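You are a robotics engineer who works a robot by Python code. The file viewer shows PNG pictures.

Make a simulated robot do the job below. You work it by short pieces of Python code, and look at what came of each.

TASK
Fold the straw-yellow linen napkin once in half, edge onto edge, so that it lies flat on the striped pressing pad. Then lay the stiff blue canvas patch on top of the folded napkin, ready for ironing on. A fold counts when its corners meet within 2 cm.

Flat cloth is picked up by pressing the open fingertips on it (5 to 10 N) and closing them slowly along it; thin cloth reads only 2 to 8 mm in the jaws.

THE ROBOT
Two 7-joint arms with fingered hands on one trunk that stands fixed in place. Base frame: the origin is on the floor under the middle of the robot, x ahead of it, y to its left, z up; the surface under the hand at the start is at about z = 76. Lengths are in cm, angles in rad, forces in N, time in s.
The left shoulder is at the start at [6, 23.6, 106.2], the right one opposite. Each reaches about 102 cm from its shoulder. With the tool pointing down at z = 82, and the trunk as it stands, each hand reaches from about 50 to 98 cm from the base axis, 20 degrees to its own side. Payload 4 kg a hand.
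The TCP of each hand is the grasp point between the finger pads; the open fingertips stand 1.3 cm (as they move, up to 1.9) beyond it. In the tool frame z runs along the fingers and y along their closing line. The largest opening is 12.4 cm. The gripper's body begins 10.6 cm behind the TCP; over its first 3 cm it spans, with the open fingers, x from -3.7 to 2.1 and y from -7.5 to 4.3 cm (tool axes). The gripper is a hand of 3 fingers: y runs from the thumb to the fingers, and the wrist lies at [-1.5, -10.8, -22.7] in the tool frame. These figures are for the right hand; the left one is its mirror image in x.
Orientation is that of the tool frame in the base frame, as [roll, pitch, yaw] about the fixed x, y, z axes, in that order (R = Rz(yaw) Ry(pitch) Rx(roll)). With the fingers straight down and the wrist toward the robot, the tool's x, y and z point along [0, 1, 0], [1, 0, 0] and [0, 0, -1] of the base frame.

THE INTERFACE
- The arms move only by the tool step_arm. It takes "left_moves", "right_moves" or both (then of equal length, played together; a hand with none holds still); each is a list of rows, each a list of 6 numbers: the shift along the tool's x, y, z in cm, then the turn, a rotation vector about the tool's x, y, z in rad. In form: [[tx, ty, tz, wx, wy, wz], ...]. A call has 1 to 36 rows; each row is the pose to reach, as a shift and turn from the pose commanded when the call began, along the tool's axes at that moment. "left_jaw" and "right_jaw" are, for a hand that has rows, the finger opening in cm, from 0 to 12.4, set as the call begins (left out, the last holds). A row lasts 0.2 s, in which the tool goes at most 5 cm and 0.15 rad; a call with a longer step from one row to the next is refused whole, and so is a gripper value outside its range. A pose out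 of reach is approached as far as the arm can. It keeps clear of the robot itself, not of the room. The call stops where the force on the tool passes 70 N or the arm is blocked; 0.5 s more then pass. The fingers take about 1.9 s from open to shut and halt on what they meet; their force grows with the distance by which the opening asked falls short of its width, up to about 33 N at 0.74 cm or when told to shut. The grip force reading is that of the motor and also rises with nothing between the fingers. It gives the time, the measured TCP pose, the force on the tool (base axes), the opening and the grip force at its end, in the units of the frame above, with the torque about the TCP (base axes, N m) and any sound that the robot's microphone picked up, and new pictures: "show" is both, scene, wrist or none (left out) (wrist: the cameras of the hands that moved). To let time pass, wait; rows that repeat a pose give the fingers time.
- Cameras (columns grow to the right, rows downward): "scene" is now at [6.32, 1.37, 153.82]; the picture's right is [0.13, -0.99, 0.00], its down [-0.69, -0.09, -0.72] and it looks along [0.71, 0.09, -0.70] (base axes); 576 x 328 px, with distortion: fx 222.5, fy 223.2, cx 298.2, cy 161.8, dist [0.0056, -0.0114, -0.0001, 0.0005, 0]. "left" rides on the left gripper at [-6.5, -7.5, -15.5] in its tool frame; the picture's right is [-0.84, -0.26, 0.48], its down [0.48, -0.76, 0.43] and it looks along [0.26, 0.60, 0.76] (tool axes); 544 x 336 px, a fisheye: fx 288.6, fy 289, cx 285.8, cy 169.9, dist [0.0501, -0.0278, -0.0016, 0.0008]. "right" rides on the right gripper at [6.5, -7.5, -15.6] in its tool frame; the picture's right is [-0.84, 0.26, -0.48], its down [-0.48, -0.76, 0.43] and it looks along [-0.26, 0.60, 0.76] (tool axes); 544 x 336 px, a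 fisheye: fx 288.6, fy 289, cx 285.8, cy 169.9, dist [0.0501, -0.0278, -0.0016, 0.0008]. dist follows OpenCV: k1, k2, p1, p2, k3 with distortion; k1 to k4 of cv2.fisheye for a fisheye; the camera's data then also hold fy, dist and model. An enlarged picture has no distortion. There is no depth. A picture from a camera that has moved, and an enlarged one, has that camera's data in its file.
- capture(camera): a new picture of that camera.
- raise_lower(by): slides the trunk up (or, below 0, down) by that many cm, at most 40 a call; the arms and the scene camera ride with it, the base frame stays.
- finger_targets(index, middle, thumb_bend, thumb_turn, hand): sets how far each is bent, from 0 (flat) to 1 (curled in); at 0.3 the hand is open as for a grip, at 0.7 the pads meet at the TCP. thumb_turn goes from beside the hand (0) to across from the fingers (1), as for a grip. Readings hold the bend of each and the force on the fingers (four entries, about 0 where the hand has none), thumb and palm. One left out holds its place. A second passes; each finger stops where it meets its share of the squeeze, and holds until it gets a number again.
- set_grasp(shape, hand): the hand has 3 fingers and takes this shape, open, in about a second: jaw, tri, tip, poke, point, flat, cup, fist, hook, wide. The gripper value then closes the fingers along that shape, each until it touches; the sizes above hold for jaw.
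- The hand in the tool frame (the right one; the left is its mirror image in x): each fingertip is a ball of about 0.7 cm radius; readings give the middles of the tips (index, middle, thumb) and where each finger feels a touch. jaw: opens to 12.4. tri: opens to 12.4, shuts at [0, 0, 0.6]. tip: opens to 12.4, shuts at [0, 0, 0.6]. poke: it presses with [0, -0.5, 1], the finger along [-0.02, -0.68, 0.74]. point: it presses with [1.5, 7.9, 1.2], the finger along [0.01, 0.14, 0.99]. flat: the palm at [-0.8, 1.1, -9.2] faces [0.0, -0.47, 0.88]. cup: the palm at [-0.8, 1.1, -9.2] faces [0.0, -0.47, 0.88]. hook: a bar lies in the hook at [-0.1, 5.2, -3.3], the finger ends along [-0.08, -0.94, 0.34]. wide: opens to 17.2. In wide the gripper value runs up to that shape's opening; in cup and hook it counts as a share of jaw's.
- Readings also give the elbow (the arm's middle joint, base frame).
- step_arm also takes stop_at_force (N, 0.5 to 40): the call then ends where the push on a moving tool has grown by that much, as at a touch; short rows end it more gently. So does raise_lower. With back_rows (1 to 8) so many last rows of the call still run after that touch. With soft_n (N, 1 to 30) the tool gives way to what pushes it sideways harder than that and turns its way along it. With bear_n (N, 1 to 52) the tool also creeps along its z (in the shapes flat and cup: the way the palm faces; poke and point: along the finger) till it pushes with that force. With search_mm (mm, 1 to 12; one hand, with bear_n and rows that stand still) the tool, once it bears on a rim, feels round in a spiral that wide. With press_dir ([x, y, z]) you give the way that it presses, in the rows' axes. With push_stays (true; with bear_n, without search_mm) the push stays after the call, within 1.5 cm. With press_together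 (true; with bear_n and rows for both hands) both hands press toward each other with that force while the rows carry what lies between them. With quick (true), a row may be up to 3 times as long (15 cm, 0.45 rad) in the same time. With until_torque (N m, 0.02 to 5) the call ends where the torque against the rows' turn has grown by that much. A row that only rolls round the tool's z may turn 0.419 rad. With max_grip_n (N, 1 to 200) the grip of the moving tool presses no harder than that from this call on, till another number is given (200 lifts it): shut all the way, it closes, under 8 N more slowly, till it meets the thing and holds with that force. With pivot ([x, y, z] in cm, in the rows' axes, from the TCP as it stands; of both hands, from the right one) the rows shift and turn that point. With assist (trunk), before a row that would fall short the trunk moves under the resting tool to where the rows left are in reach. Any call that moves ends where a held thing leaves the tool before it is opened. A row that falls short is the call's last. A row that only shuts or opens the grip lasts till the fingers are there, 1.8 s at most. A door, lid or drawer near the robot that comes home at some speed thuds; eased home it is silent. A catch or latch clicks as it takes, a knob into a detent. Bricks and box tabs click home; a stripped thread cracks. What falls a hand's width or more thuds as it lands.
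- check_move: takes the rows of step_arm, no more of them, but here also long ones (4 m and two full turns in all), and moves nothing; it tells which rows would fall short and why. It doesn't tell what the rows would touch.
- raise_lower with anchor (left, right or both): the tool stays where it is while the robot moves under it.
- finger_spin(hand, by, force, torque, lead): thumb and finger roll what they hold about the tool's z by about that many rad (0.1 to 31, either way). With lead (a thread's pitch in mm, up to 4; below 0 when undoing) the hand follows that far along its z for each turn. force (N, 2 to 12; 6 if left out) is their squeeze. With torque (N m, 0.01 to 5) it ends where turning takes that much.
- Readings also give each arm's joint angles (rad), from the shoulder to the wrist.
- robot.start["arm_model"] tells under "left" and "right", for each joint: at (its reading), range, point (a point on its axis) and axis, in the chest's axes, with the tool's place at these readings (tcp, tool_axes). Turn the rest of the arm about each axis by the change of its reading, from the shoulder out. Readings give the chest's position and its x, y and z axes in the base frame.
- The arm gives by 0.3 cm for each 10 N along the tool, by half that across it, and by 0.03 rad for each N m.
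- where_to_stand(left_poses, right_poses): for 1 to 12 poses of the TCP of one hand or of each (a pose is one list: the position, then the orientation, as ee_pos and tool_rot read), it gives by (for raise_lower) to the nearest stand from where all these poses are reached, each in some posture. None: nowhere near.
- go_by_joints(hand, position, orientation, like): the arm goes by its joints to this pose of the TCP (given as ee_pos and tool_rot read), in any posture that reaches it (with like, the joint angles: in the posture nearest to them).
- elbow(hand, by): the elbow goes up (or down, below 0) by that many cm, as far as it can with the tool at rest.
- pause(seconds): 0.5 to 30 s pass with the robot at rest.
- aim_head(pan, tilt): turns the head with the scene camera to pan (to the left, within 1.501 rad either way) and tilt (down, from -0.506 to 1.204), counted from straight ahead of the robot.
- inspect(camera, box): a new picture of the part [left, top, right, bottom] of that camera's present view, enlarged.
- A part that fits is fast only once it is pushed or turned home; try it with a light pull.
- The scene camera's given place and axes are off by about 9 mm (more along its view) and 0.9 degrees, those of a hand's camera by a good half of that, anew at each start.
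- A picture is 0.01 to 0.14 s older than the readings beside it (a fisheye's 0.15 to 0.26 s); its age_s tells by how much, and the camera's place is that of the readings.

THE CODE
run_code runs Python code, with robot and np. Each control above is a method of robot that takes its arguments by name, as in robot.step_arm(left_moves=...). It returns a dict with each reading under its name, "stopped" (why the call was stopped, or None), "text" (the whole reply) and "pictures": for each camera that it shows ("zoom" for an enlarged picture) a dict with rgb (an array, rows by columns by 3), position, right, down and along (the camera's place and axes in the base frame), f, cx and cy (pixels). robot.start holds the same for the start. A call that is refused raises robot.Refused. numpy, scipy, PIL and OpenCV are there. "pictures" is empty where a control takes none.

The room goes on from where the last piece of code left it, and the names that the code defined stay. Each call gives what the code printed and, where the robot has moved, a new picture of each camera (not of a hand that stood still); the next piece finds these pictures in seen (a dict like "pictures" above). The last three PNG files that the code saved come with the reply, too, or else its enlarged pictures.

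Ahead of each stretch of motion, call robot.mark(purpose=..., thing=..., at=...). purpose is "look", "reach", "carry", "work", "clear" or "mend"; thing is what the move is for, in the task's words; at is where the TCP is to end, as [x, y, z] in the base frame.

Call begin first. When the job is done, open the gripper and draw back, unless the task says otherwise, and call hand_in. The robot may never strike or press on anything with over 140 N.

Request:
begin()

```text
The code runs in /workdir/runs/start0.
t: 0.0
left_ee_pos: [54.25, 48.6, 104.85]
left_tool_rot: [-3.14, 0.003, 1.571]
left_ft_force: [1.3, -1.4, -0.1]
left_ft_torque: [0.0, 0.05, 0.01]
left_finger_gap: 12.33
left_grasp_force: 0.0
left_shape: jaw
left_bend: [0.3, 0.3, 0.3, 0.98]
left_finger forces: [0.0, 0.0, 0.0, 0.0, 0.0, 0.0]
left_fingertips: [[-0.86, 6.96, 0.56], [0.94, 6.92, 0.53], [-0.03, -6.89, 0.25]]
left_joint angles: [0.429, 0.031, -0.007, 1.922, 0.014, 0.464, -0.564]
left_elbow: [10.54, 39.22, 142.67]
right_ee_pos: [70.12, -3.8, 96.91]
right_tool_rot: [-3.141, 0.001, 1.572]
right_ft_force: [-0.4, -0.3, 0.8]
right_ft_torque: [-0.01, 0.05, -0.01]
right_finger_gap: 12.36
right_grasp_force: 0.0
right_shape: jaw
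right_bend: [0.3, 0.3, 0.3, 0.98]
right_finger forces: [0.0, 0.0, 0.1, 0.0, 0.0, 0.0]
right_fingertips: [[0.81, 6.89, 0.47], [-0.89, 6.87, 0.5], [-0.02, -6.84, 0.23]]
right_joint angles: [-0.899, 0.799, -0.747, 1.658, -0.091, 0.333, 0.419]
right_elbow: [27.03, -11.46, 137.87]
trunk travel left (down, up): [-42.5, 16.5]
chest position: [0.22, 0.2, 106.23]
chest axes: [[1.0, 0.0, -0.0018], [0.0, 1.0, -0.0011], [0.0018, 0.0011, 1.0]]
head pan, tilt: [0.131, 0.77]
at 0 s; pictures: scene, right, left
```

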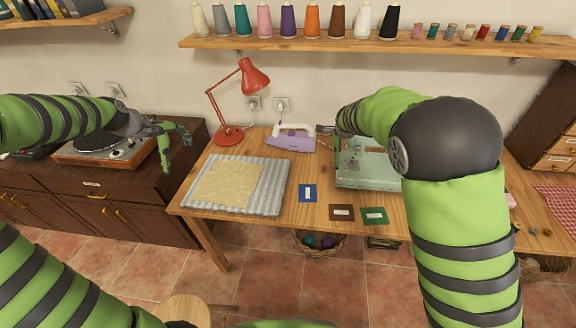

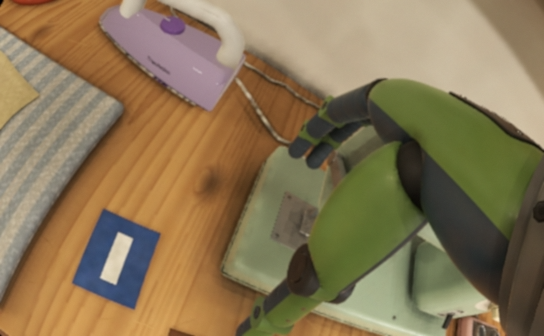

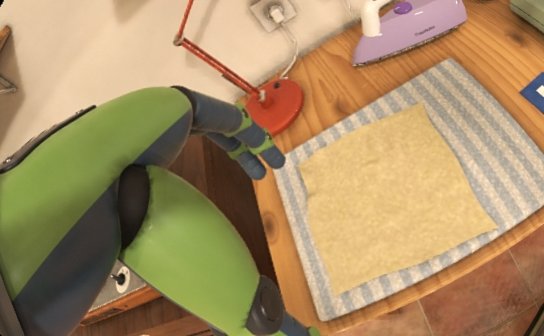

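```python
import numpy as np, cv2
from PIL import Image
S=robot.start
print(S.keys())
for k,p in S['pictures'].items():
    print(k,{a:(b if a!='rgb' else b.shape) for a,b in p.items()})
print(S['arm_model'])
z=robot.inspect(camera='scene',box=[160,120,340,240])
zs=z['pictures']['zoom']; print({a:(b if a!='rgb' else b.shape) for a,b in zs.items()})
z=robot.inspect(camera='left',box=[260,40,544,336])
zl=z['pictures']['zoom']; print({a:(b if a!='rgb' else b.shape) for a,b in zl.items()})
z=robot.inspect(camera='right',box=[20,180,220,336])
zr=z['pictures']['zoom']; print({a:(b if a!='rgb' else b.shape) for a,b in zr.items()})
```

```text
dict_keys(['stopped', 'text', 't', 'left_ee_pos', 'left_tool_rot', 'left_ft_force', 'left_ft_torque', 'left_finger_gap', 'left_grasp_force', 'left_shape', 'left_bend', 'left_finger forces', 'left_fingertips', 'left_joint angles', 'left_elbow', 'right_ee_pos', 'right_tool_rot', 'right_ft_force', 'right_ft_torque', 'right_finger_gap', 'right_grasp_force', 'right_shape', 'right_bend', 'right_finger forces', 'right_fingertips', 'right_joint angles', 'right_elbow', 'trunk travel left (down, up)', 'chest position', 'chest axes', 'head pan, tilt', 'pictures', 'arm_model'])
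scene {'position': array([  6.32,   1.37, 153.82]), 'right': array([ 1.308e-01, -9.914e-01,  9.000e-04]), 'down': array([-0.6907, -0.0918, -0.7173]), 'along': array([ 0.7112,  0.0932, -0.6968]), 'f': 222.5, 'cx': 298.2, 'cy': 161.8, 'fy': 223.2, 'dist': array([ 0.0056, -0.0114, -0.0001,  0.0005,  0.    ]), 'model': 'radial', 'age_s': 0.025, 'rgb': (328, 576, 3)}
right {'position': array([ 62.46,   2.72, 112.45]), 'right': array([ 0.2561, -0.8364,  0.4846]), 'down': array([-0.7607, -0.4837, -0.4328]), 'along': array([ 0.5965, -0.2578, -0.7601]), 'f': 288.6, 'cx': 285.8, 'cy': 169.9, 'fy': 289.0, 'dist': array([ 0.0501, -0.0278, -0.0016,  0.0008]), 'model': 'fisheye', 'age_s': 0.218, 'rgb': (336, 544, 3)}
left {'position': array([ 46.72,  41.88, 120.67]), 'right': array([-0.2574, -0.8374, -0.4822]), 'down': array([-0.7595,  0.4838, -0.4349]), 'along': array([ 0.5974,  0.2542, -0.7606]), 'f': 288.6, 'cx': 285.8, 'cy': 169.9, 'fy': 289.0, 'dist': array([ 0.0501, -0.0278, -0.0016,  0.0008]), 'model': 'fisheye', 'age_s': 0.196, 'rgb': (336, 544, 3)}
{'left': {'at': [0.42848, 0.03194, -0.00698, 1.92178, 0.01344, 0.46478, -0.56339], 'range': [[-2.25147, 2.25147], [-1.46608, 2.05949], [-2.56563, 2.56563], [0.03491, 2.56563], [-2.86234, 2.86234], [-2.00713, 2.00713], [-3.00197, 3.00197]], 'point': [[5.84, 17.55, -16.11], [5.81, 23.44, 0.07], [6.14, 27.66, 11.22], [10.46, 39.03, 36.56], [21.79, 43.71, 34.02], [43.05, 49.77, 21.81], [47.28, 49.78, 16.23]], 'axis': [[-0.0017, 0.3418, 0.9398], [-0.415, 0.8548, -0.3117], [-0.0273, -0.3541, -0.9348], [-0.4212, 0.8522, -0.3105], [-0.8419, -0.24, 0.4834], [-0.4257, 0.8459, -0.3214], [-0.6039, -0.001, 0.7971]], 'slides': [False, False, False, False, False, False, False], 'tcp': [53.87, 48.29, -0.83], 'tool_axes': [[0.0, 1.0, 0.0013], [1.0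, 0.0, 0.0026], [0.0026, 0.0013, -1.0]]}, 'right': {'at': [-0.89797, 0.80023, -0.74735, 1.65771, -0.09006, 0.33266, 0.4194], 'range': [[-2.25147, 2.25147], [-1.46608, 2.05949], [-2.56563, 2.56563], [0.03491, 2.56563], [-2.86234, 2.86234], [-2.00713, 2.00713], [-3.00197, 3.00197]], 'point': [[5.84, -17.76, -16.15], [5.81, -23.68, 0.01], [11.13, -20.25, 10.13], [26.87, -11.64, 31.75], [38.52, -8.88, 28.09], [58.95, -5.52, 13.63], [63.18, -5.52, 8.05]], 'axis': [[0.0017, 0.344, -0.939], [-0.7825, 0.5851, 0.213], [0.4456, 0.2873, 0.8479], [-0.2782, 0.9446, -0.1739], [0.809, 0.1329, -0.5727], [-0.3237, 0.9138, -0.2452], [0.6043, 0.0003, -0.7968]], 'slides': [False, False, False, False, False, False, False], 'tcp': [69.78, -4.0, -9.01], 'tool_axes': [[0.0008, 1.0, 0.0009], [1.0, -0.0008, 0.0031], [0.0031, 0.0009, -1.0]]}}
{'position': array([  6.32,   1.37, 153.82]), 'right': array([ 1.308e-01, -9.914e-01,  9.000e-04]), 'down': array([-0.6907, -0.0918, -0.7173]), 'along': array([ 0.7112,  0.0932, -0.6968]), 'f': 606.8, 'cx': 419.7, 'cy': 113.5, 'age_s': 0.025, 'rgb': (326, 576, 3)}
{'position': array([ 46.72,  41.88, 120.67]), 'right': array([-0.2574, -0.8374, -0.4822]), 'down': array([-0.7595,  0.4838, -0.4349]), 'along': array([ 0.5974,  0.2542, -0.7606]), 'f': 341.4, 'cx': 43.1, 'cy': 228.3, 'age_s': 0.196, 'rgb': (544, 544, 3)}
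{'position': array([ 62.46,   2.72, 112.45]), 'right': array([ 0.2561, -0.8364,  0.4846]), 'down': array([-0.7607, -0.4837, -0.4328]), 'along': array([ 0.5965, -0.2578, -0.7601]), 'f': 419.3, 'cx': 640.8, 'cy': 64.4, 'age_s': 0.218, 'rgb': (544, 544, 3)}
at 0 s; pictures: 002_zoom.png, 003_zoom.png, 004_zoom.png
```

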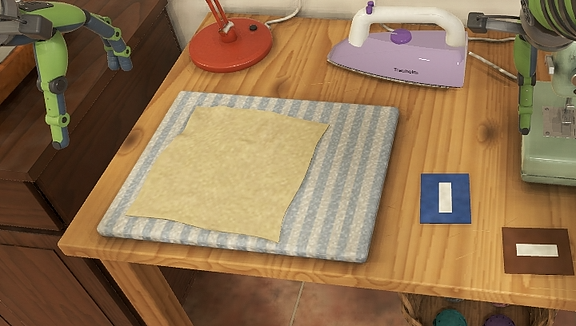

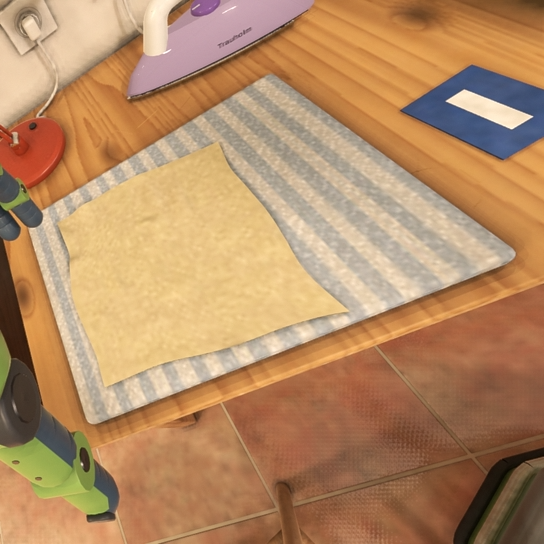

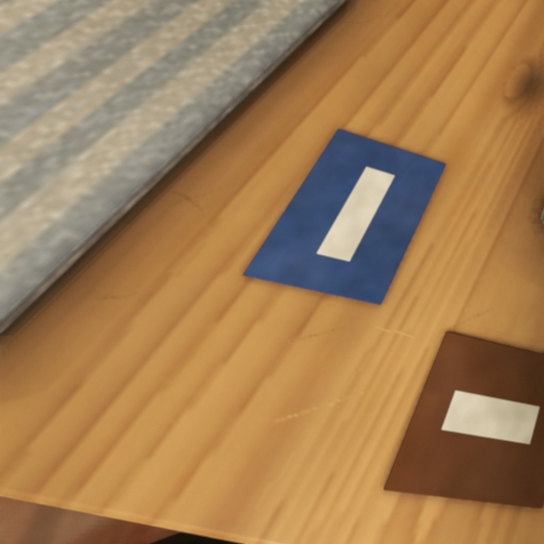

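```python
def zoom(cam,box,name=None,scale=1):
    p=robot.inspect(camera=cam,box=box)['pictures']['zoom']
    if name:
        im=Image.fromarray(p['rgb'])
        if scale!=1: im=im.resize((int(im.width*scale),int(im.height*scale)),Image.LANCZOS)
        im.save(name)
    return p
a1=zoom('scene',[180,148,276,216],'a1.png',2)
a2=zoom('scene',[280,172,340,212],'a2.png',2)
a3=zoom('right',[60,195,175,320],'a3.png',2)
for p in (a1,a2,a3): print({a:(b if a!='rgb' else b.shape) for a,b in p.items()})
```

```text
{'position': array([  6.32,   1.37, 153.82]), 'right': array([ 1.308e-01, -9.914e-01,  9.000e-04]), 'down': array([-0.6907, -0.0918, -0.7173]), 'along': array([ 0.7112,  0.0932, -0.6968]), 'f': 1071.9, 'cx': 626.1, 'cy': 66.2, 'age_s': 0.025, 'rgb': (326, 576, 3)}
{'position': array([  6.32,   1.37, 153.82]), 'right': array([ 1.308e-01, -9.914e-01,  9.000e-04]), 'down': array([-0.6907, -0.0918, -0.7173]), 'along': array([ 0.7112,  0.0932, -0.6968]), 'f': 1821.8, 'cx': 191.7, 'cy': -83.5, 'age_s': 0.025, 'rgb': (326, 576, 3)}
{'position': array([ 62.46,   2.72, 112.45]), 'right': array([ 0.2561, -0.8364,  0.4846]), 'down': array([-0.7607, -0.4837, -0.4328]), 'along': array([ 0.5965, -0.2578, -0.7601]), 'f': 789.1, 'cx': 861.1, 'cy': -49.9, 'age_s': 0.218, 'rgb': (544, 544, 3)}
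at 0 s; pictures: a1.png, a2.png, a3.png
```

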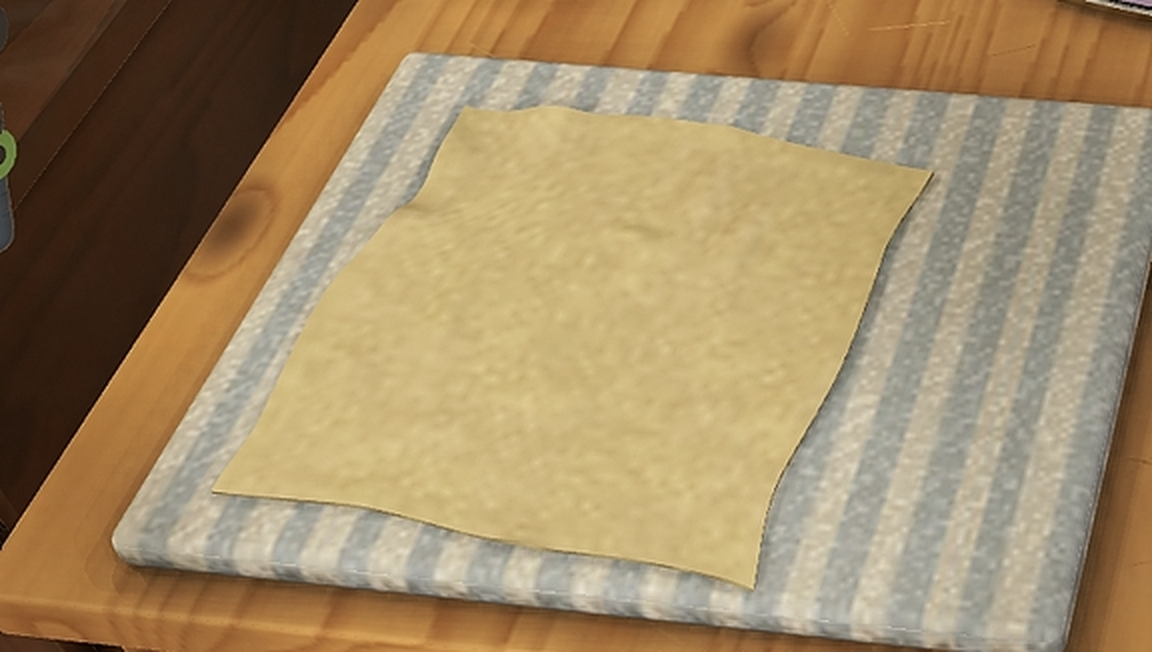

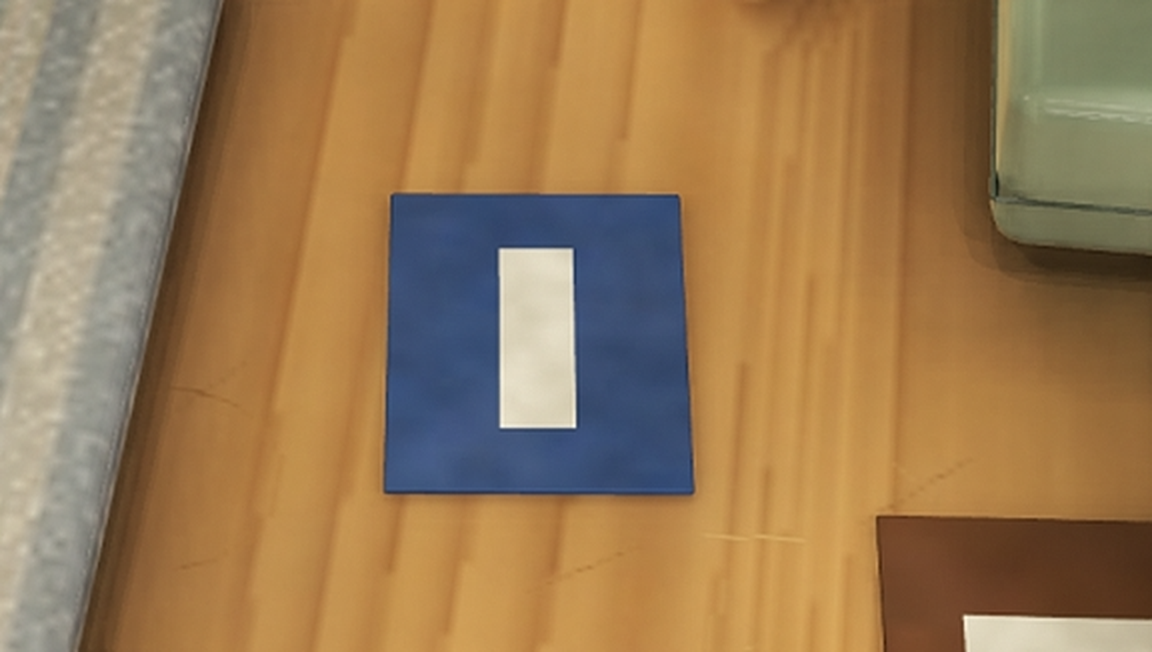

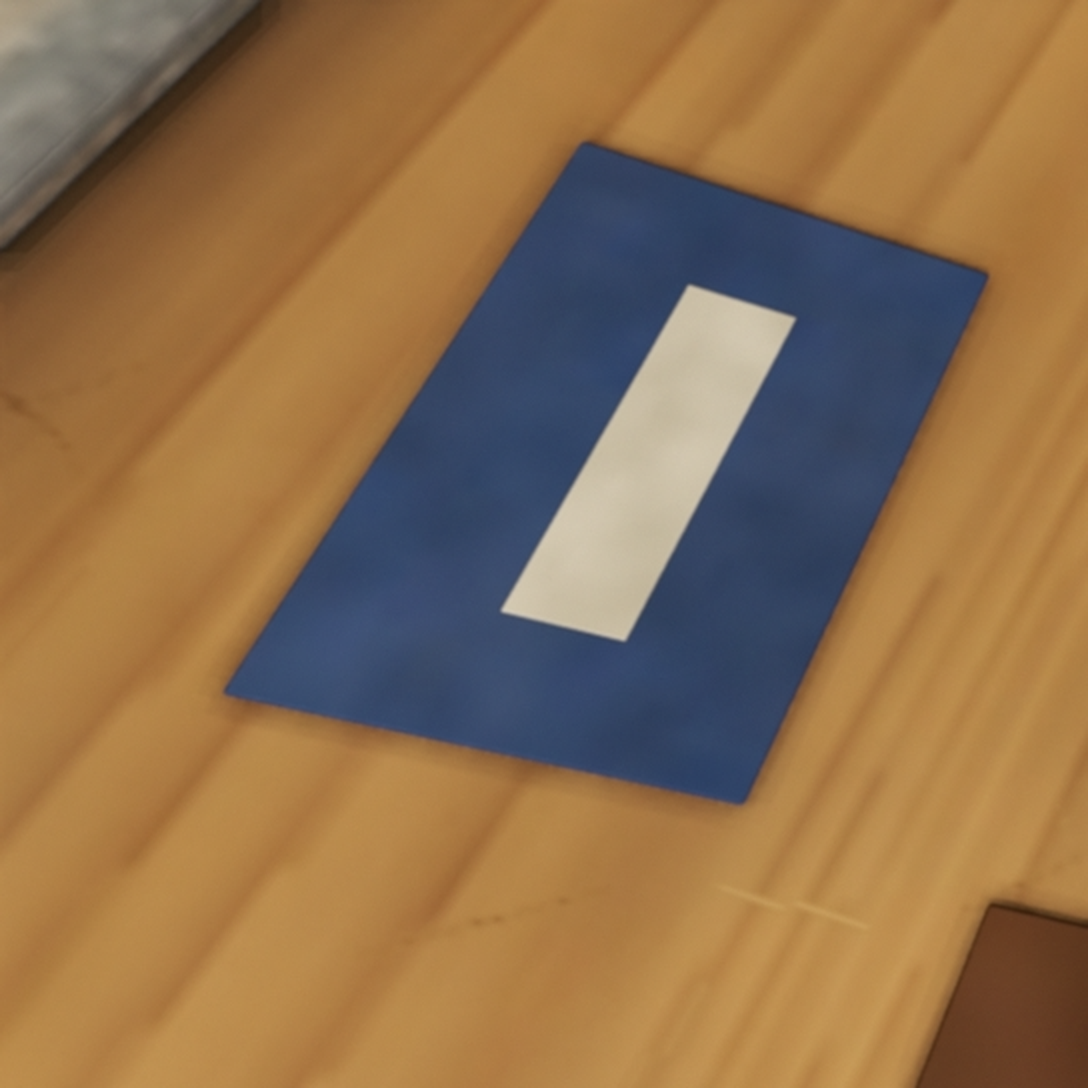

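```python
def ray(p,u,v):
    if 'model' in p and p.get('dist') is not None:
        K=np.array([[p['f'],0,p['cx']],[0,p['fy'],p['cy']],[0,0,1]])
        pt=np.array([[[u,v]]],float)
        if p['model']=='fisheye': x,y=cv2.fisheye.undistortPoints(pt,K,np.array(p['dist'],float))[0,0]
        else: x,y=cv2.undistortPoints(pt,K,np.array(p['dist'],float))[0,0]
    else:
        x,y=(u-p['cx'])/p['f'],(v-p['cy'])/p['f']
    d=np.array(p['right'])*x+np.array(p['down'])*y+np.array(p['along'])
    return np.array(p['position'],float),d/np.linalg.norm(d)
def onz(p,u,v,z):
    o,d=ray(p,u,v); return o+d*(z-o[2])/d[2]
def tri(*rs):
    A=np.zeros((3,3));b=np.zeros(3)
    for o,d in rs:
        M=np.eye(3)-np.outer(d,d);A+=M;b+=M@o
    X=np.linalg.solve(A,b)
    return X,[round(float(np.linalg.norm(np.cross(X-o,d))),2) for o,d in rs]
def proj(p,X):
    X=np.atleast_2d(X)-p['position']
    c=np.stack([X@p['right'],X@p['down'],X@p['along']],1)
    if 'model' in p:
        K=np.array([[p['f'],0,p['cx']],[0,p['fy'],p['cy']],[0,0,1]])
        if p['model']=='fisheye': return cv2.fisheye.projectPoints(c[None],np.zeros(3),np.zeros(3),K,np.array(p['dist'],float))[0][0]
        return cv2.projectPoints(c,np.zeros(3),np.zeros(3),K,np.array(p['dist'],float))[0][:,0]
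    return np.stack([c[:,0]/c[:,2]*p['f']+p['cx'],c[:,1]/c[:,2]*p['f']+p['cy']],1)
np.set_printoptions(precision=2,suppress=True)
nap={'FL':((464,106),(58,223)),'FR':((934,172),(220,142)),'NR':((754,590),(349,311)),'NL':((212,491),(105,387))}
for k,(s,l) in nap.items():
    r1=ray(a1,s[0]/2,s[1]/2);r2=ray(zl,*l)
    print(k,*tri(r1,r2),onz(a1,s[0]/2,s[1]/2,77.5),onz(zl,*l,77.5))
pat={'FL':((392,194),(584,142),(472,65)),'FR':((680,196),(989,274),None),'NR':((694,493),(745,804),None),'NL':((385,492),(224,692),(401,110))}
for k,(s,r,l) in pat.items():
    r1=ray(a2,s[0]/2,s[1]/2);r2=ray(a3,r[0]/2,r[1]/2)
    print(k,*tri(r1,r2),onz(a2,s[0]/2,s[1]/2,76),onz(a3,r[0]/2,r[1]/2,76))
for q in [(472,65),(401,110),(503,159)]: print(onz(zl,*q,76))
print('pad')
for s,l in [((181,92),(30,215)),((398,108),(271,73)),((366,258),(516,254)),((97,230),(90,422))]:
    print(*tri(ray(zs,*s),ray(zl,*l)),onz(zl,*l,77.5))
```

```text
FL [82.92 54.23 74.59] [0.56, 0.56] [80.79 52.25 77.5 ] [80.03 53.59 77.5 ]
FR [78.89 27.11 77.27] [0.46, 0.46] [79.29 27.02 77.5 ] [78.17 27.4  77.5 ]
NR [53.34 28.9  77.81] [0.72, 0.72] [54.2  28.66 77.5 ] [52.8  29.28 77.5 ]
NL [55.48 54.49 77.46] [1.05, 1.05] [56.02 53.56 77.5 ] [54.85 55.33 77.5 ]
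FL [71.27 10.28 76.63] [0.71, 0.71] [71.49  9.66 76.  ] [71.61 11.13 76.  ]
FR [72.36  2.48 76.17] [0.78, 0.78] [72.47  1.71 76.  ] [72.42  3.26 76.  ]
NR [62.53  1.44 76.01] [0.81, 0.81] [62.54  0.62 76.  ] [62.52  2.25 76.  ]
NL [61.63  9.32 76.18] [0.8, 0.8] [61.52  8.54 76.  ] [61.74 10.16 76.  ]
[71.3   2.19 76.  ]
[70.38 10.19 76.  ]
[60.4   9.03 76.  ]
pad
[87.46 59.02 74.22] [0.04, 0.04] [84.63 57.8  77.5 ]
[85.21 15.79 76.99] [0.31, 0.31] [84.35 16.27 77.5 ]
[52.72 15.66 77.44] [0.69, 0.69] [52.15 16.2  77.5 ]
[52.57 57.67 77.25] [1.05, 1.05] [51.99 58.51 77.5 ]
at 0 s; pictures: none, as the robot has not moved
```

```python
b1=zoom('left',[505,70,544,115],'b1.png',2)
b2=zoom('scene',[290,180,325,206],'b2.png',2)
b3=zoom('scene',[320,195,400,235],'b3.png',2)
for p in (b1,b2,b3): print({a:(b if a!='rgb' else b.shape) for a,b in p.items()})
```

```text
{'position': array([ 46.72,  41.88, 120.67]), 'right': array([-0.26, -0.84, -0.48]), 'down': array([-0.76,  0.48, -0.43]), 'along': array([ 0.6 ,  0.25, -0.76]), 'f': 1614.9, 'cx': -1512.4, 'cy': 858.0, 'age_s': 0.196, 'rgb': (544, 544, 3)}
{'position': array([  6.32,   1.37, 153.82]), 'right': array([ 0.13, -0.99,  0.  ]), 'down': array([-0.69, -0.09, -0.72]), 'along': array([ 0.71,  0.09, -0.7 ]), 'f': 2801.8, 'cx': 170.9, 'cy': -228.6, 'age_s': 0.025, 'rgb': (326, 576, 3)}
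{'position': array([  6.32,   1.37, 153.82]), 'right': array([ 0.13, -0.99,  0.  ]), 'down': array([-0.69, -0.09, -0.72]), 'along': array([ 0.71,  0.09, -0.7 ]), 'f': 1605.7, 'cx': -157.5, 'cy': -219.4, 'age_s': 0.025, 'rgb': (326, 576, 3)}
at 0 s; pictures: b1.png, b2.png, b3.png
```

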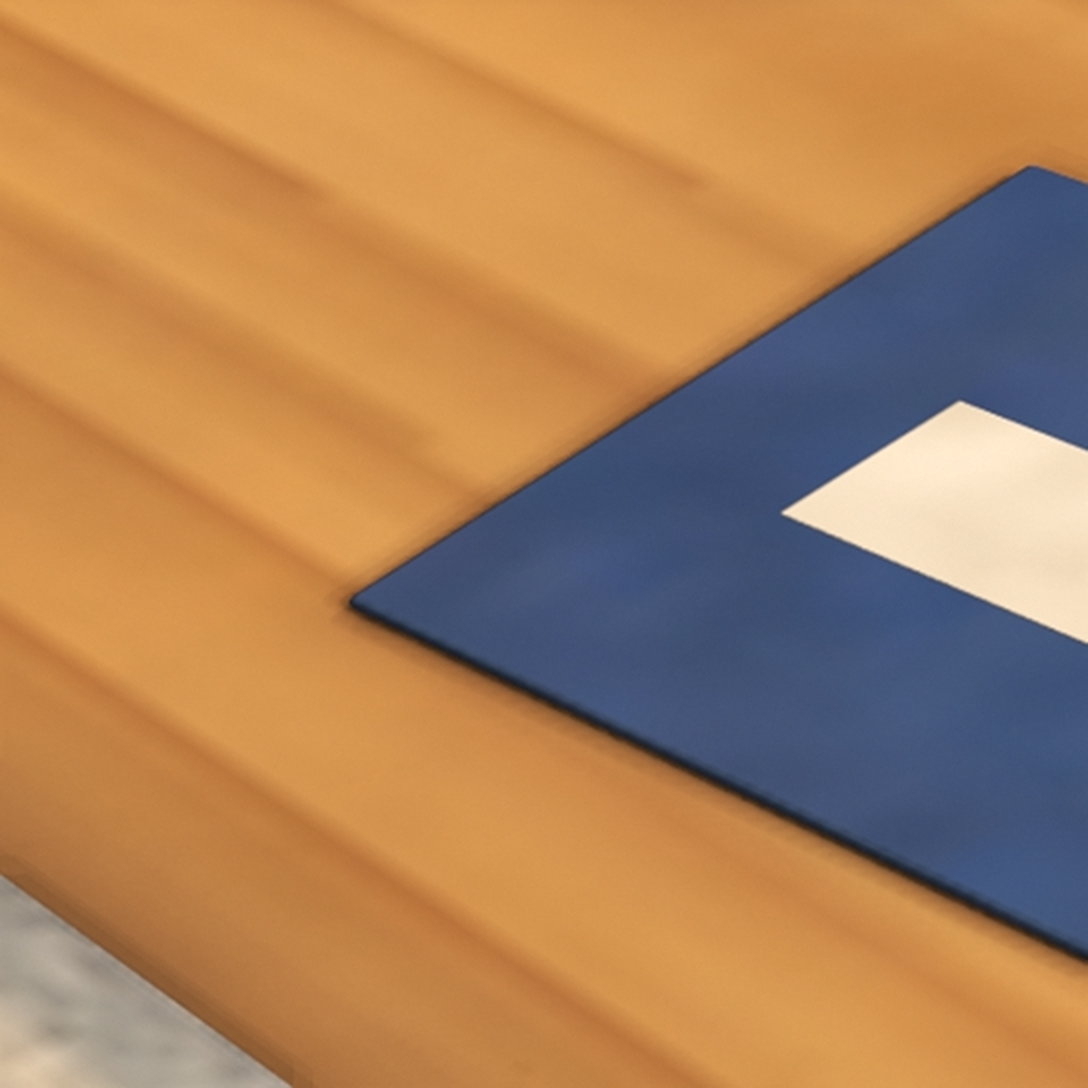

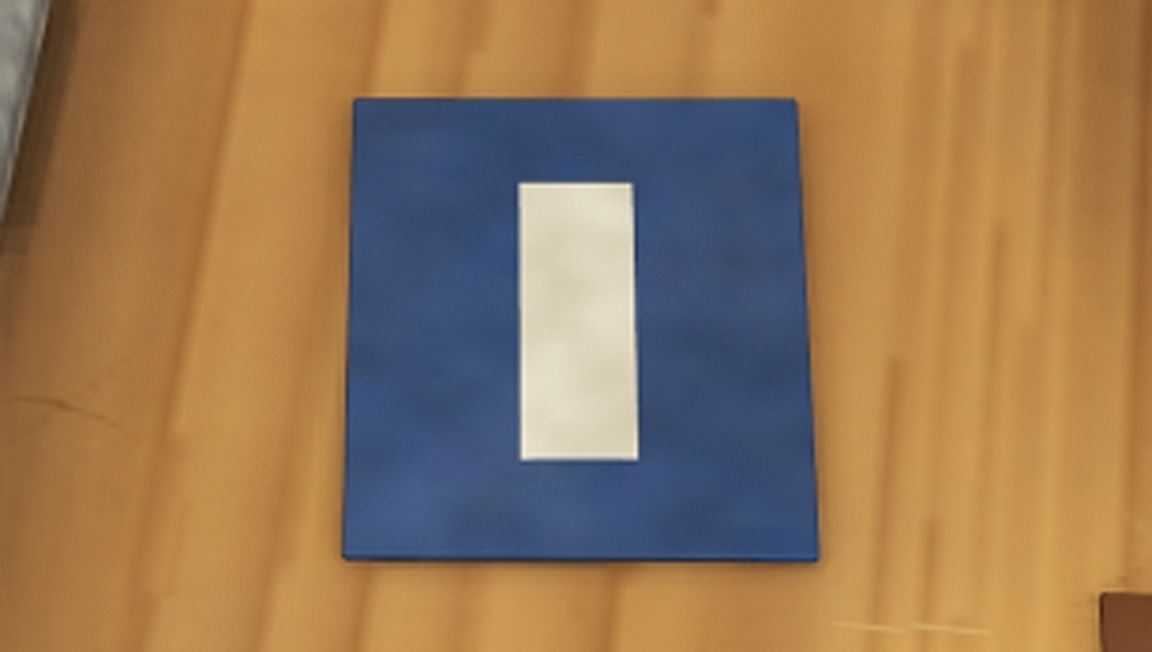

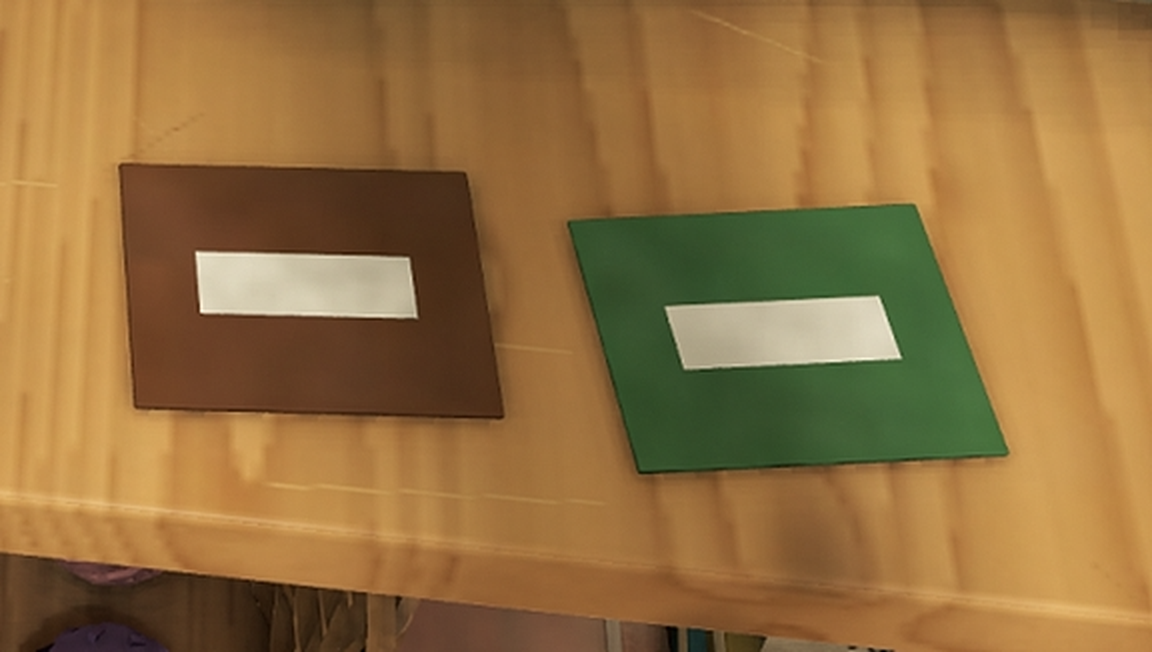

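```python
c1=zoom('left',[290,130,380,220],'c1.png',2)
c2=zoom('left',[400,170,505,275],'c2.png',2)
c3=zoom('scene',[190,45,330,160],'c3.png',2)
for p in (c1,c2,c3): print({a:(b if a!='rgb' else b.shape) for a,b in p.items() if a in('f','cx','cy')})
```

```text
{'f': 1674.8, 'cx': -24.9, 'cy': 240.7}
{'f': 968.7, 'cx': -401.8, 'cy': 45.2}
{'f': 633.3, 'cx': 396.8, 'cy': 331.4}
at 0 s; pictures: c1.png, c2.png, c3.png
```

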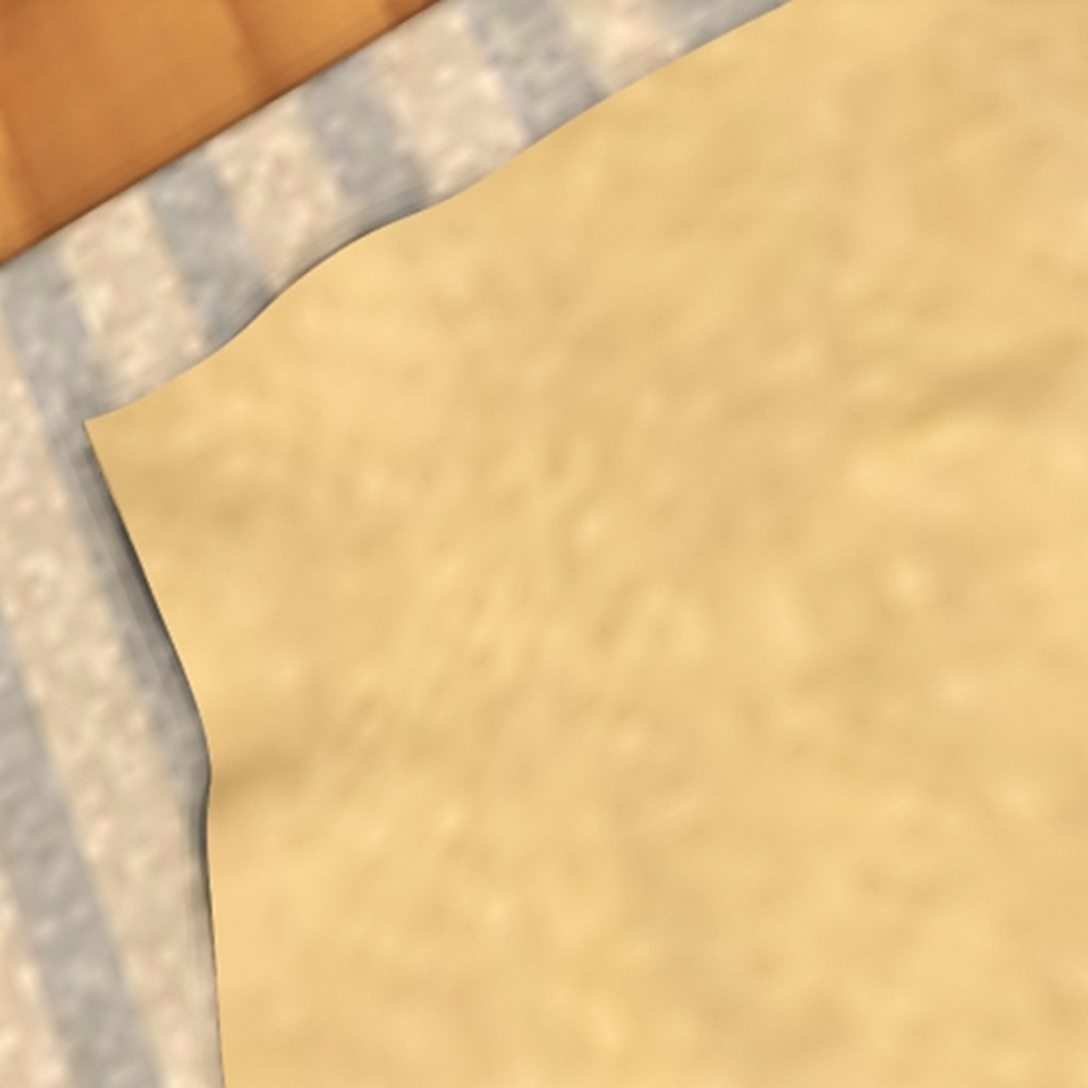

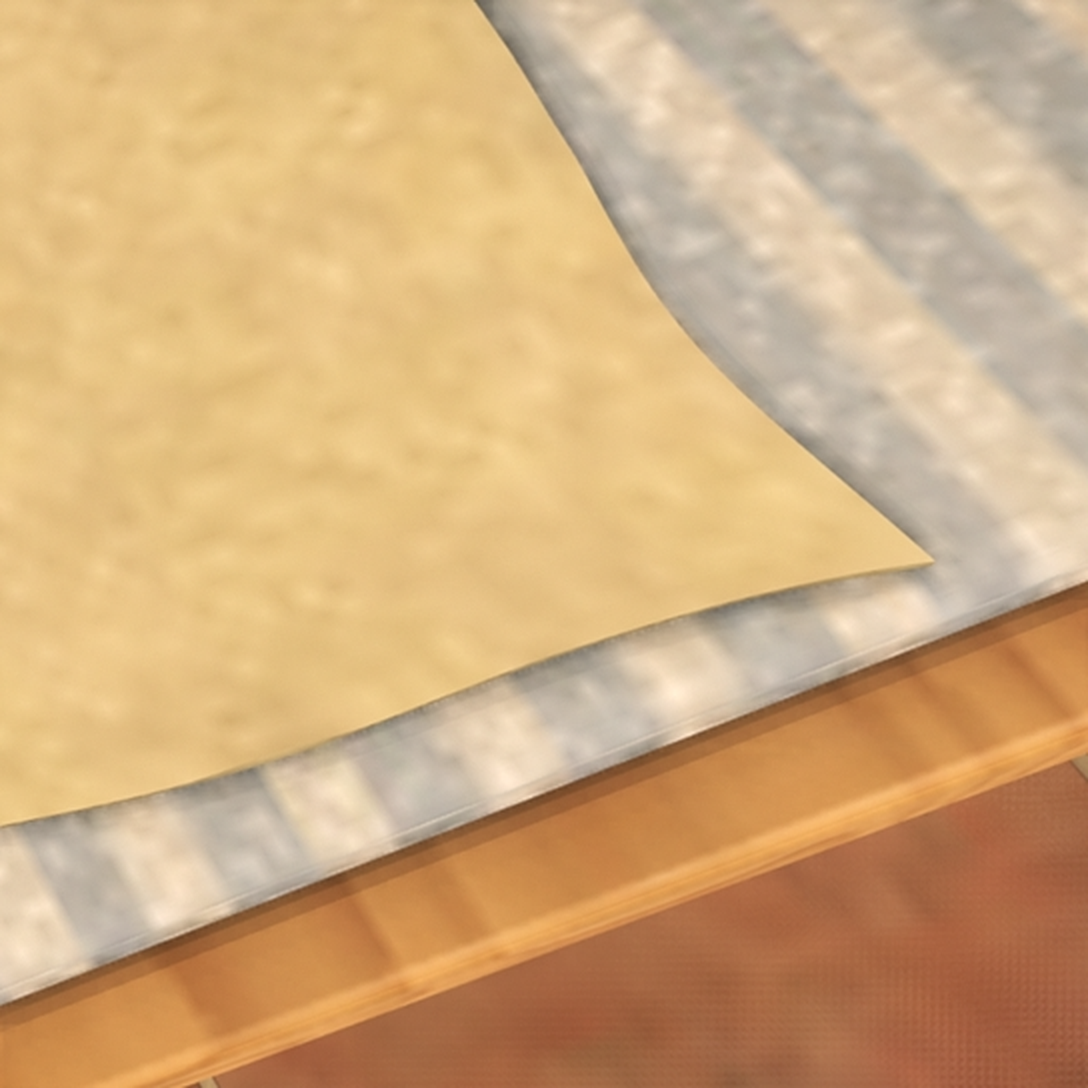

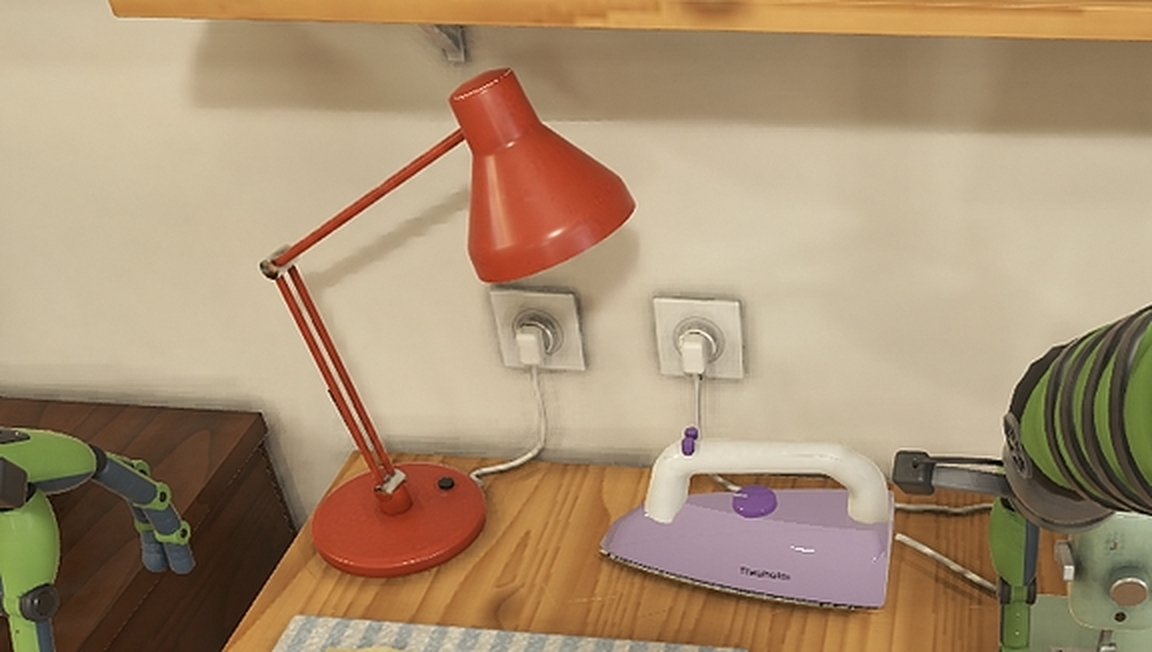

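```python
from scipy.spatial.transform import Rotation as Rot, Slerp
def Rof(rpy): return Rot.from_euler('xyz',rpy).as_matrix()
def Rdown(a,tilt=0.0):
    # tool y along heading a; tilt>0: fingers point toward the heading
    return Rot.from_euler('z',np.pi/2+a).as_matrix()@Rot.from_euler('x',np.pi).as_matrix()@Rot.from_euler('x',-tilt).as_matrix()
print(Rdown(0,0.5))
st=dict(S)
def pose(h): return np.array(st[h+'_ee_pos'],float),Rof(st[h+'_tool_rot'])
def rows_from(p0,R0,poses):
    return [[float(v) for v in (*(R0.T@(np.array(p)-p0)),*Rot.from_matrix(R0.T@R).as_rotvec())] for p,R in poses]
def rows(h,poses): return rows_from(*pose(h),poses)
def ease(n): 
    t=np.arange(1,n+1)/n; return 0.5*t+0.5*(3*t**2-2*t**3)
def bez(P,R0,R1,n):
    from math import comb
    P=[np.array(p,float) for p in P];k=len(P)-1
    sl=Slerp([0,1],Rot.from_matrix([R0,R1]))
    return [(sum(comb(k,i)*t**i*(1-t)**(k-i)*P[i] for i in range(k+1)),sl(min(t,1)).as_matrix()) for t in ease(n)]
def rep(r,hs=('left','right')):
    st.update({k:v for k,v in r.items() if k!='pictures'})
    print('t',r['t'],'stopped',r['stopped'])
    for h in hs:
        print(h,*[f"{k}={r.get(h+'_'+k)}" for k in('ee_pos','tool_rot','ft_force','finger_gap','grasp_force','finger forces','fingertips')])
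a=np.radians(-3.7); U=np.array([np.cos(a),np.sin(a),0]); V=np.array([-np.sin(a),np.cos(a),0]); Z=np.array([0,0,1.])
FL=np.array([80.3,53.2,77.5]);FR=np.array([78.6,27.2,77.5]);NR=np.array([53.3,29.0,77.5]);NL=np.array([55.3,54.8,77.5])
gl=FL-3.1*U-2.5*V; gr=FR-3.1*U+2.5*V
R0=Rdown(a)
def seq(g): return [(g+7*Z,R0),(g+1.7*Z,R0),(g-10*U+10*Z,Rdown(a,.2)),(g-18*U+2.5*Z,Rdown(a,.6)),(g-24*U+8*Z,Rdown(a,.6))]
r=robot.check_move(left_moves=rows('left',seq(gl)),right_moves=rows('right',seq(gr)))
print(r['text'])
```

```text
[[ 0.    0.88  0.48]
 [ 1.   -0.   -0.  ]
 [ 0.    0.48 -0.88]]
right hand would fall short: row 1, 2 (row 1: the arm is stretched; short by 2.1 cm and 0.0 rad; another posture of the arm reaches the last pose; with assist the robot looks for a place from which the rows are in reach)
left fingertips at the last pose, as now bent (base frame): [[58.9, 51.1, 89.3], [59.0, 52.8, 89.3], [47.5, 52.7, 81.7]]
right fingertips at the last pose, as now bent (base frame): [[57.7, 31.8, 89.1], [57.6, 30.1, 89.1], [46.1, 31.8, 81.5]]
at 0 s; pictures: scene
```

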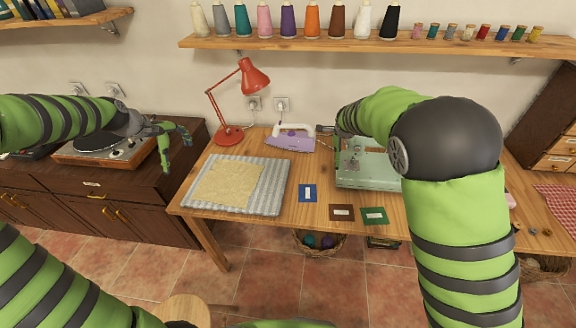

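```python
def Rlean(a,tilt=0,roll=0):
    # roll>0: fingertips point to the left (wrist to the right)
    return Rot.from_rotvec(roll*np.array([np.cos(a),np.sin(a),0])).as_matrix()@Rdown(a,tilt)
print(Rlean(0,0,.2)[:,2])
gl=FL-3.1*U-2.3*V; gr=FR-3.1*U+2.3*V
for yaw,tl,rl in [(8,2,7),(5,2,7),(5,1,6),(8,2,4),(0,2,8),(0,2,10),(10,2,8)]:
    Rr=Rlean(a+np.radians(yaw),np.radians(tl),np.radians(rl))
    r=robot.check_move(right_moves=rows('right',[(gr+6*Z+1*U,Rr),(gr+1.0*Z+1*U,Rr)]))
    print(yaw,tl,rl,r['text'].split('\n')[0])
```

```text
[ 0.    0.2  -0.98]
8 2 7 every row is in reach
5 2 7 every row is in reach
5 1 6 every row is in reach
8 2 4 every row is in reach
0 2 8 every row is in reach
0 2 10 every row is in reach
10 2 8 every row is in reach
at 0 s; pictures: scene
```

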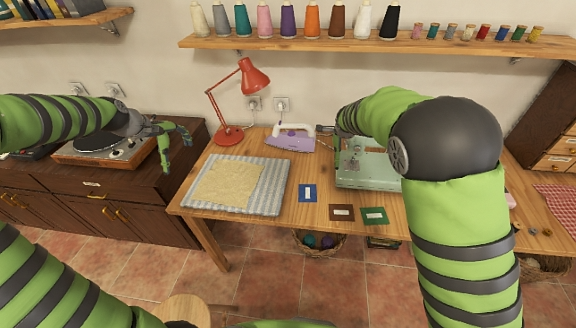

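```python
Rr=Rlean(a+np.radians(6),np.radians(1),np.radians(6)); Rl=Rlean(a,np.radians(1),0)
pl,Ql=pose('left');pr,Qr=pose('right')
tl=gl+6*Z; tr=gr+6*Z
n=13
Lp=bez([pl,tl+np.array([-4,0,8]),tl],Ql,Rl,n)
Rp=bez([pr,tr+np.array([-3,-8,10]),tr],Qr,Rr,n)
c=robot.check_move(left_moves=rows('left',Lp),right_moves=rows('right',Rp)); print(c['text'])
if 'short' not in c['text']:
    robot.mark(purpose='reach',thing='straw-yellow linen napkin',at=[float(v) for v in gl+1.6*Z])
    r=robot.step_arm(left_moves=rows('left',Lp),right_moves=rows('right',Rp),left_jaw=3.6,right_jaw=3.6)
    rep(r); print(r['text'])
```

```text
every row is in reach
left fingertips at the last pose, as now bent (base frame): [[83.8, 49.7, 83.5], [83.9, 51.4, 83.5], [70.1, 51.4, 83.5]]
right fingertips at the last pose, as now bent (base frame): [[82.5, 30.7, 83.3], [82.6, 29.0, 83.1], [68.7, 29.4, 83.3]]
t 4.0 stopped None
left ee_pos=[76.95, 50.94, 83.8] tool_rot=[3.124, -0.002, 1.511] ft_force=[1.2, -0.5, 0.6] finger_gap=3.65 grasp_force=0.1 finger forces=[0.1, 0.0, 0.0, 0.0, 0.0, 0.1] fingertips=[[-0.84, 2.5, 0.53], [0.86, 2.5, 0.43], [0.01, -2.58, 0.83]]
right ee_pos=[75.66, 29.62, 83.55] tool_rot=[3.127, -0.101, 1.609] ft_force=[-1.3, 0.1, 0.1] finger_gap=3.54 grasp_force=0.1 finger forces=[0.1, 0.0, 0.0, 0.0, 0.1, 0.0] fingertips=[[0.73, 2.52, 0.56], [-0.94, 2.53, 0.5], [0.09, -2.54, 0.75]]
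t: 4.0
left_ee_pos: [76.95, 50.94, 83.8]
left_tool_rot: [3.124, -0.002, 1.511]
left_ft_force: [1.2, -0.5, 0.6]
left_ft_torque: [-0.01, 0.0, 0.03]
left_finger_gap: 3.65
left_grasp_force: 0.1
left_shape: jaw
left_bend: [0.59, 0.59, 0.58, 1.0]
left_finger forces: [0.1, 0.0, 0.0, 0.0, 0.0, 0.1]
left_fingertips: [[-0.84, 2.5, 0.53], [0.86, 2.5, 0.43], [0.01, -2.58, 0.83]]
left_joint angles: [0.464, 0.798, 0.056, 1.278, 0.023, 0.344, -0.642]
left_elbow: [34.13, 44.93, 124.72]
right_ee_pos: [75.66, 29.62, 83.55]
right_tool_rot: [3.127, -0.101, 1.609]
right_ft_force: [-1.3, 0.1, 0.1]
right_ft_torque: [0.02, 0.0, 0.01]
right_finger_gap: 3.54
right_grasp_force: 0.1
right_shape: jaw
right_bend: [0.58, 0.58, 0.58, 1.0]
right_finger forces: [0.1, 0.0, 0.0, 0.0, 0.1, 0.0]
right_fingertips: [[0.73, 2.52, 0.56], [-0.94, 2.53, 0.5], [0.09, -2.54, 0.75]]
right_joint angles: [-0.833, 1.585, -0.665, 0.553, 0.044, 0.716, 0.791]
right_elbow: [34.45, 3.54, 112.09]
left joints allow a turn about the tool's z of: [1.047, -1.222]
right joints allow a turn about the tool's z of: [0.175, -1.047]
trunk travel left (down, up): [-42.5, 16.5]
chest position: [0.31, 0.21, 106.13]
chest axes: [[1.0, 0.0, -0.0027], [0.0, 1.0, -0.002], [0.0027, 0.002, 1.0]]
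head pan, tilt: [0.131, 0.77]
at 4 s; pictures: scene, right, left
```

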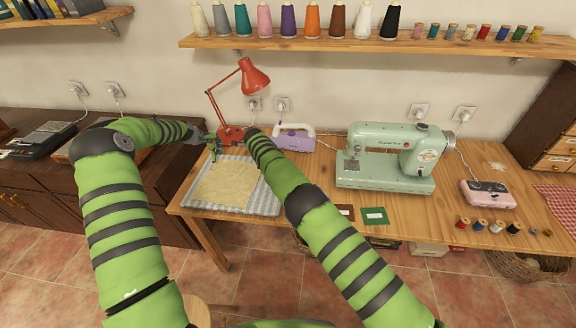

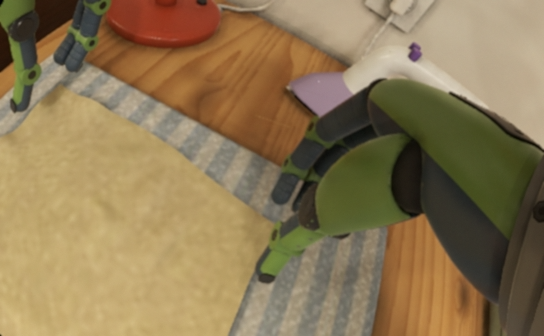

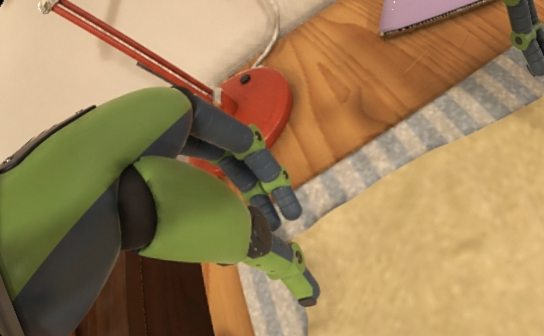

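```python
def ortho(p,z,x0,x1,y0,y1,s=20,marks=(),grid=True):
    xs=np.arange(x1,x0,-1/s);ys=np.arange(y1,y0,-1/s)
    XX,YY=np.meshgrid(xs,ys,indexing='ij')
    P=np.stack([XX.ravel(),YY.ravel(),np.full(XX.size,z)],1)
    uv=proj(p,P).reshape(*XX.shape,2).astype(np.float32)
    im=cv2.remap(p['rgb'],uv[...,0],uv[...,1],cv2.INTER_CUBIC).copy()
    if grid:
        for x in range(int(np.ceil(x0/5))*5,int(x1)+1,5):
            v=int((x1-x)*s);cv2.line(im,(0,v),(im.shape[1],v),(255,255,255),1);cv2.putText(im,str(x),(2,v-2),0,.45,(255,0,0),1)
        for y in range(int(np.ceil(y0/5))*5,int(y1)+1,5):
            u=int((y1-y)*s);cv2.line(im,(u,0),(u,im.shape[0]),(255,255,255),1);cv2.putText(im,str(y),(u+2,12),0,.45,(255,0,0),1)
    for m in marks: cv2.circle(im,(int((y1-m[1])*s),int((x1-m[0])*s)),4,(255,0,0),-1)
    return im
def tips(h):
    p,R=pose(h); return np.array([p+R@np.array(t) for t in st[h+'_fingertips']])
P1={k:seen[k] for k in('left','right','scene')}
mk=list(tips('left'))+list(tips('right'));print(np.array(mk))
o=[ortho(P1['left'],77.5,68,88,20,60,25,mk),ortho(P1['right'],77.5,68,88,20,60,25,mk)]
Image.fromarray(np.vstack(o)).save('o1.png')
d1=zoom('left',[240,170,360,320],'d1.png',1.6)
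d2=zoom('right',[215,150,335,300],'d2.png',1.6)
for p,h in((d1,'left'),(d2,'right')): print(proj(p,tips(h))*1.6)
```

```text
[[79.4  49.95 83.31]
 [79.5  51.65 83.42]
 [74.39 51.11 82.92]
 [78.16 30.5  83.1 ]
 [78.23 28.83 82.99]
 [73.13 29.69 82.78]]
[[391.38 176.16]
 [280.37 231.61]
 [463.07 589.17]]
[[471.97 268.62]
 [582.9  325.25]
 [389.48 680.22]]
at 4 s; pictures: o1.png, d1.png, d2.png
```

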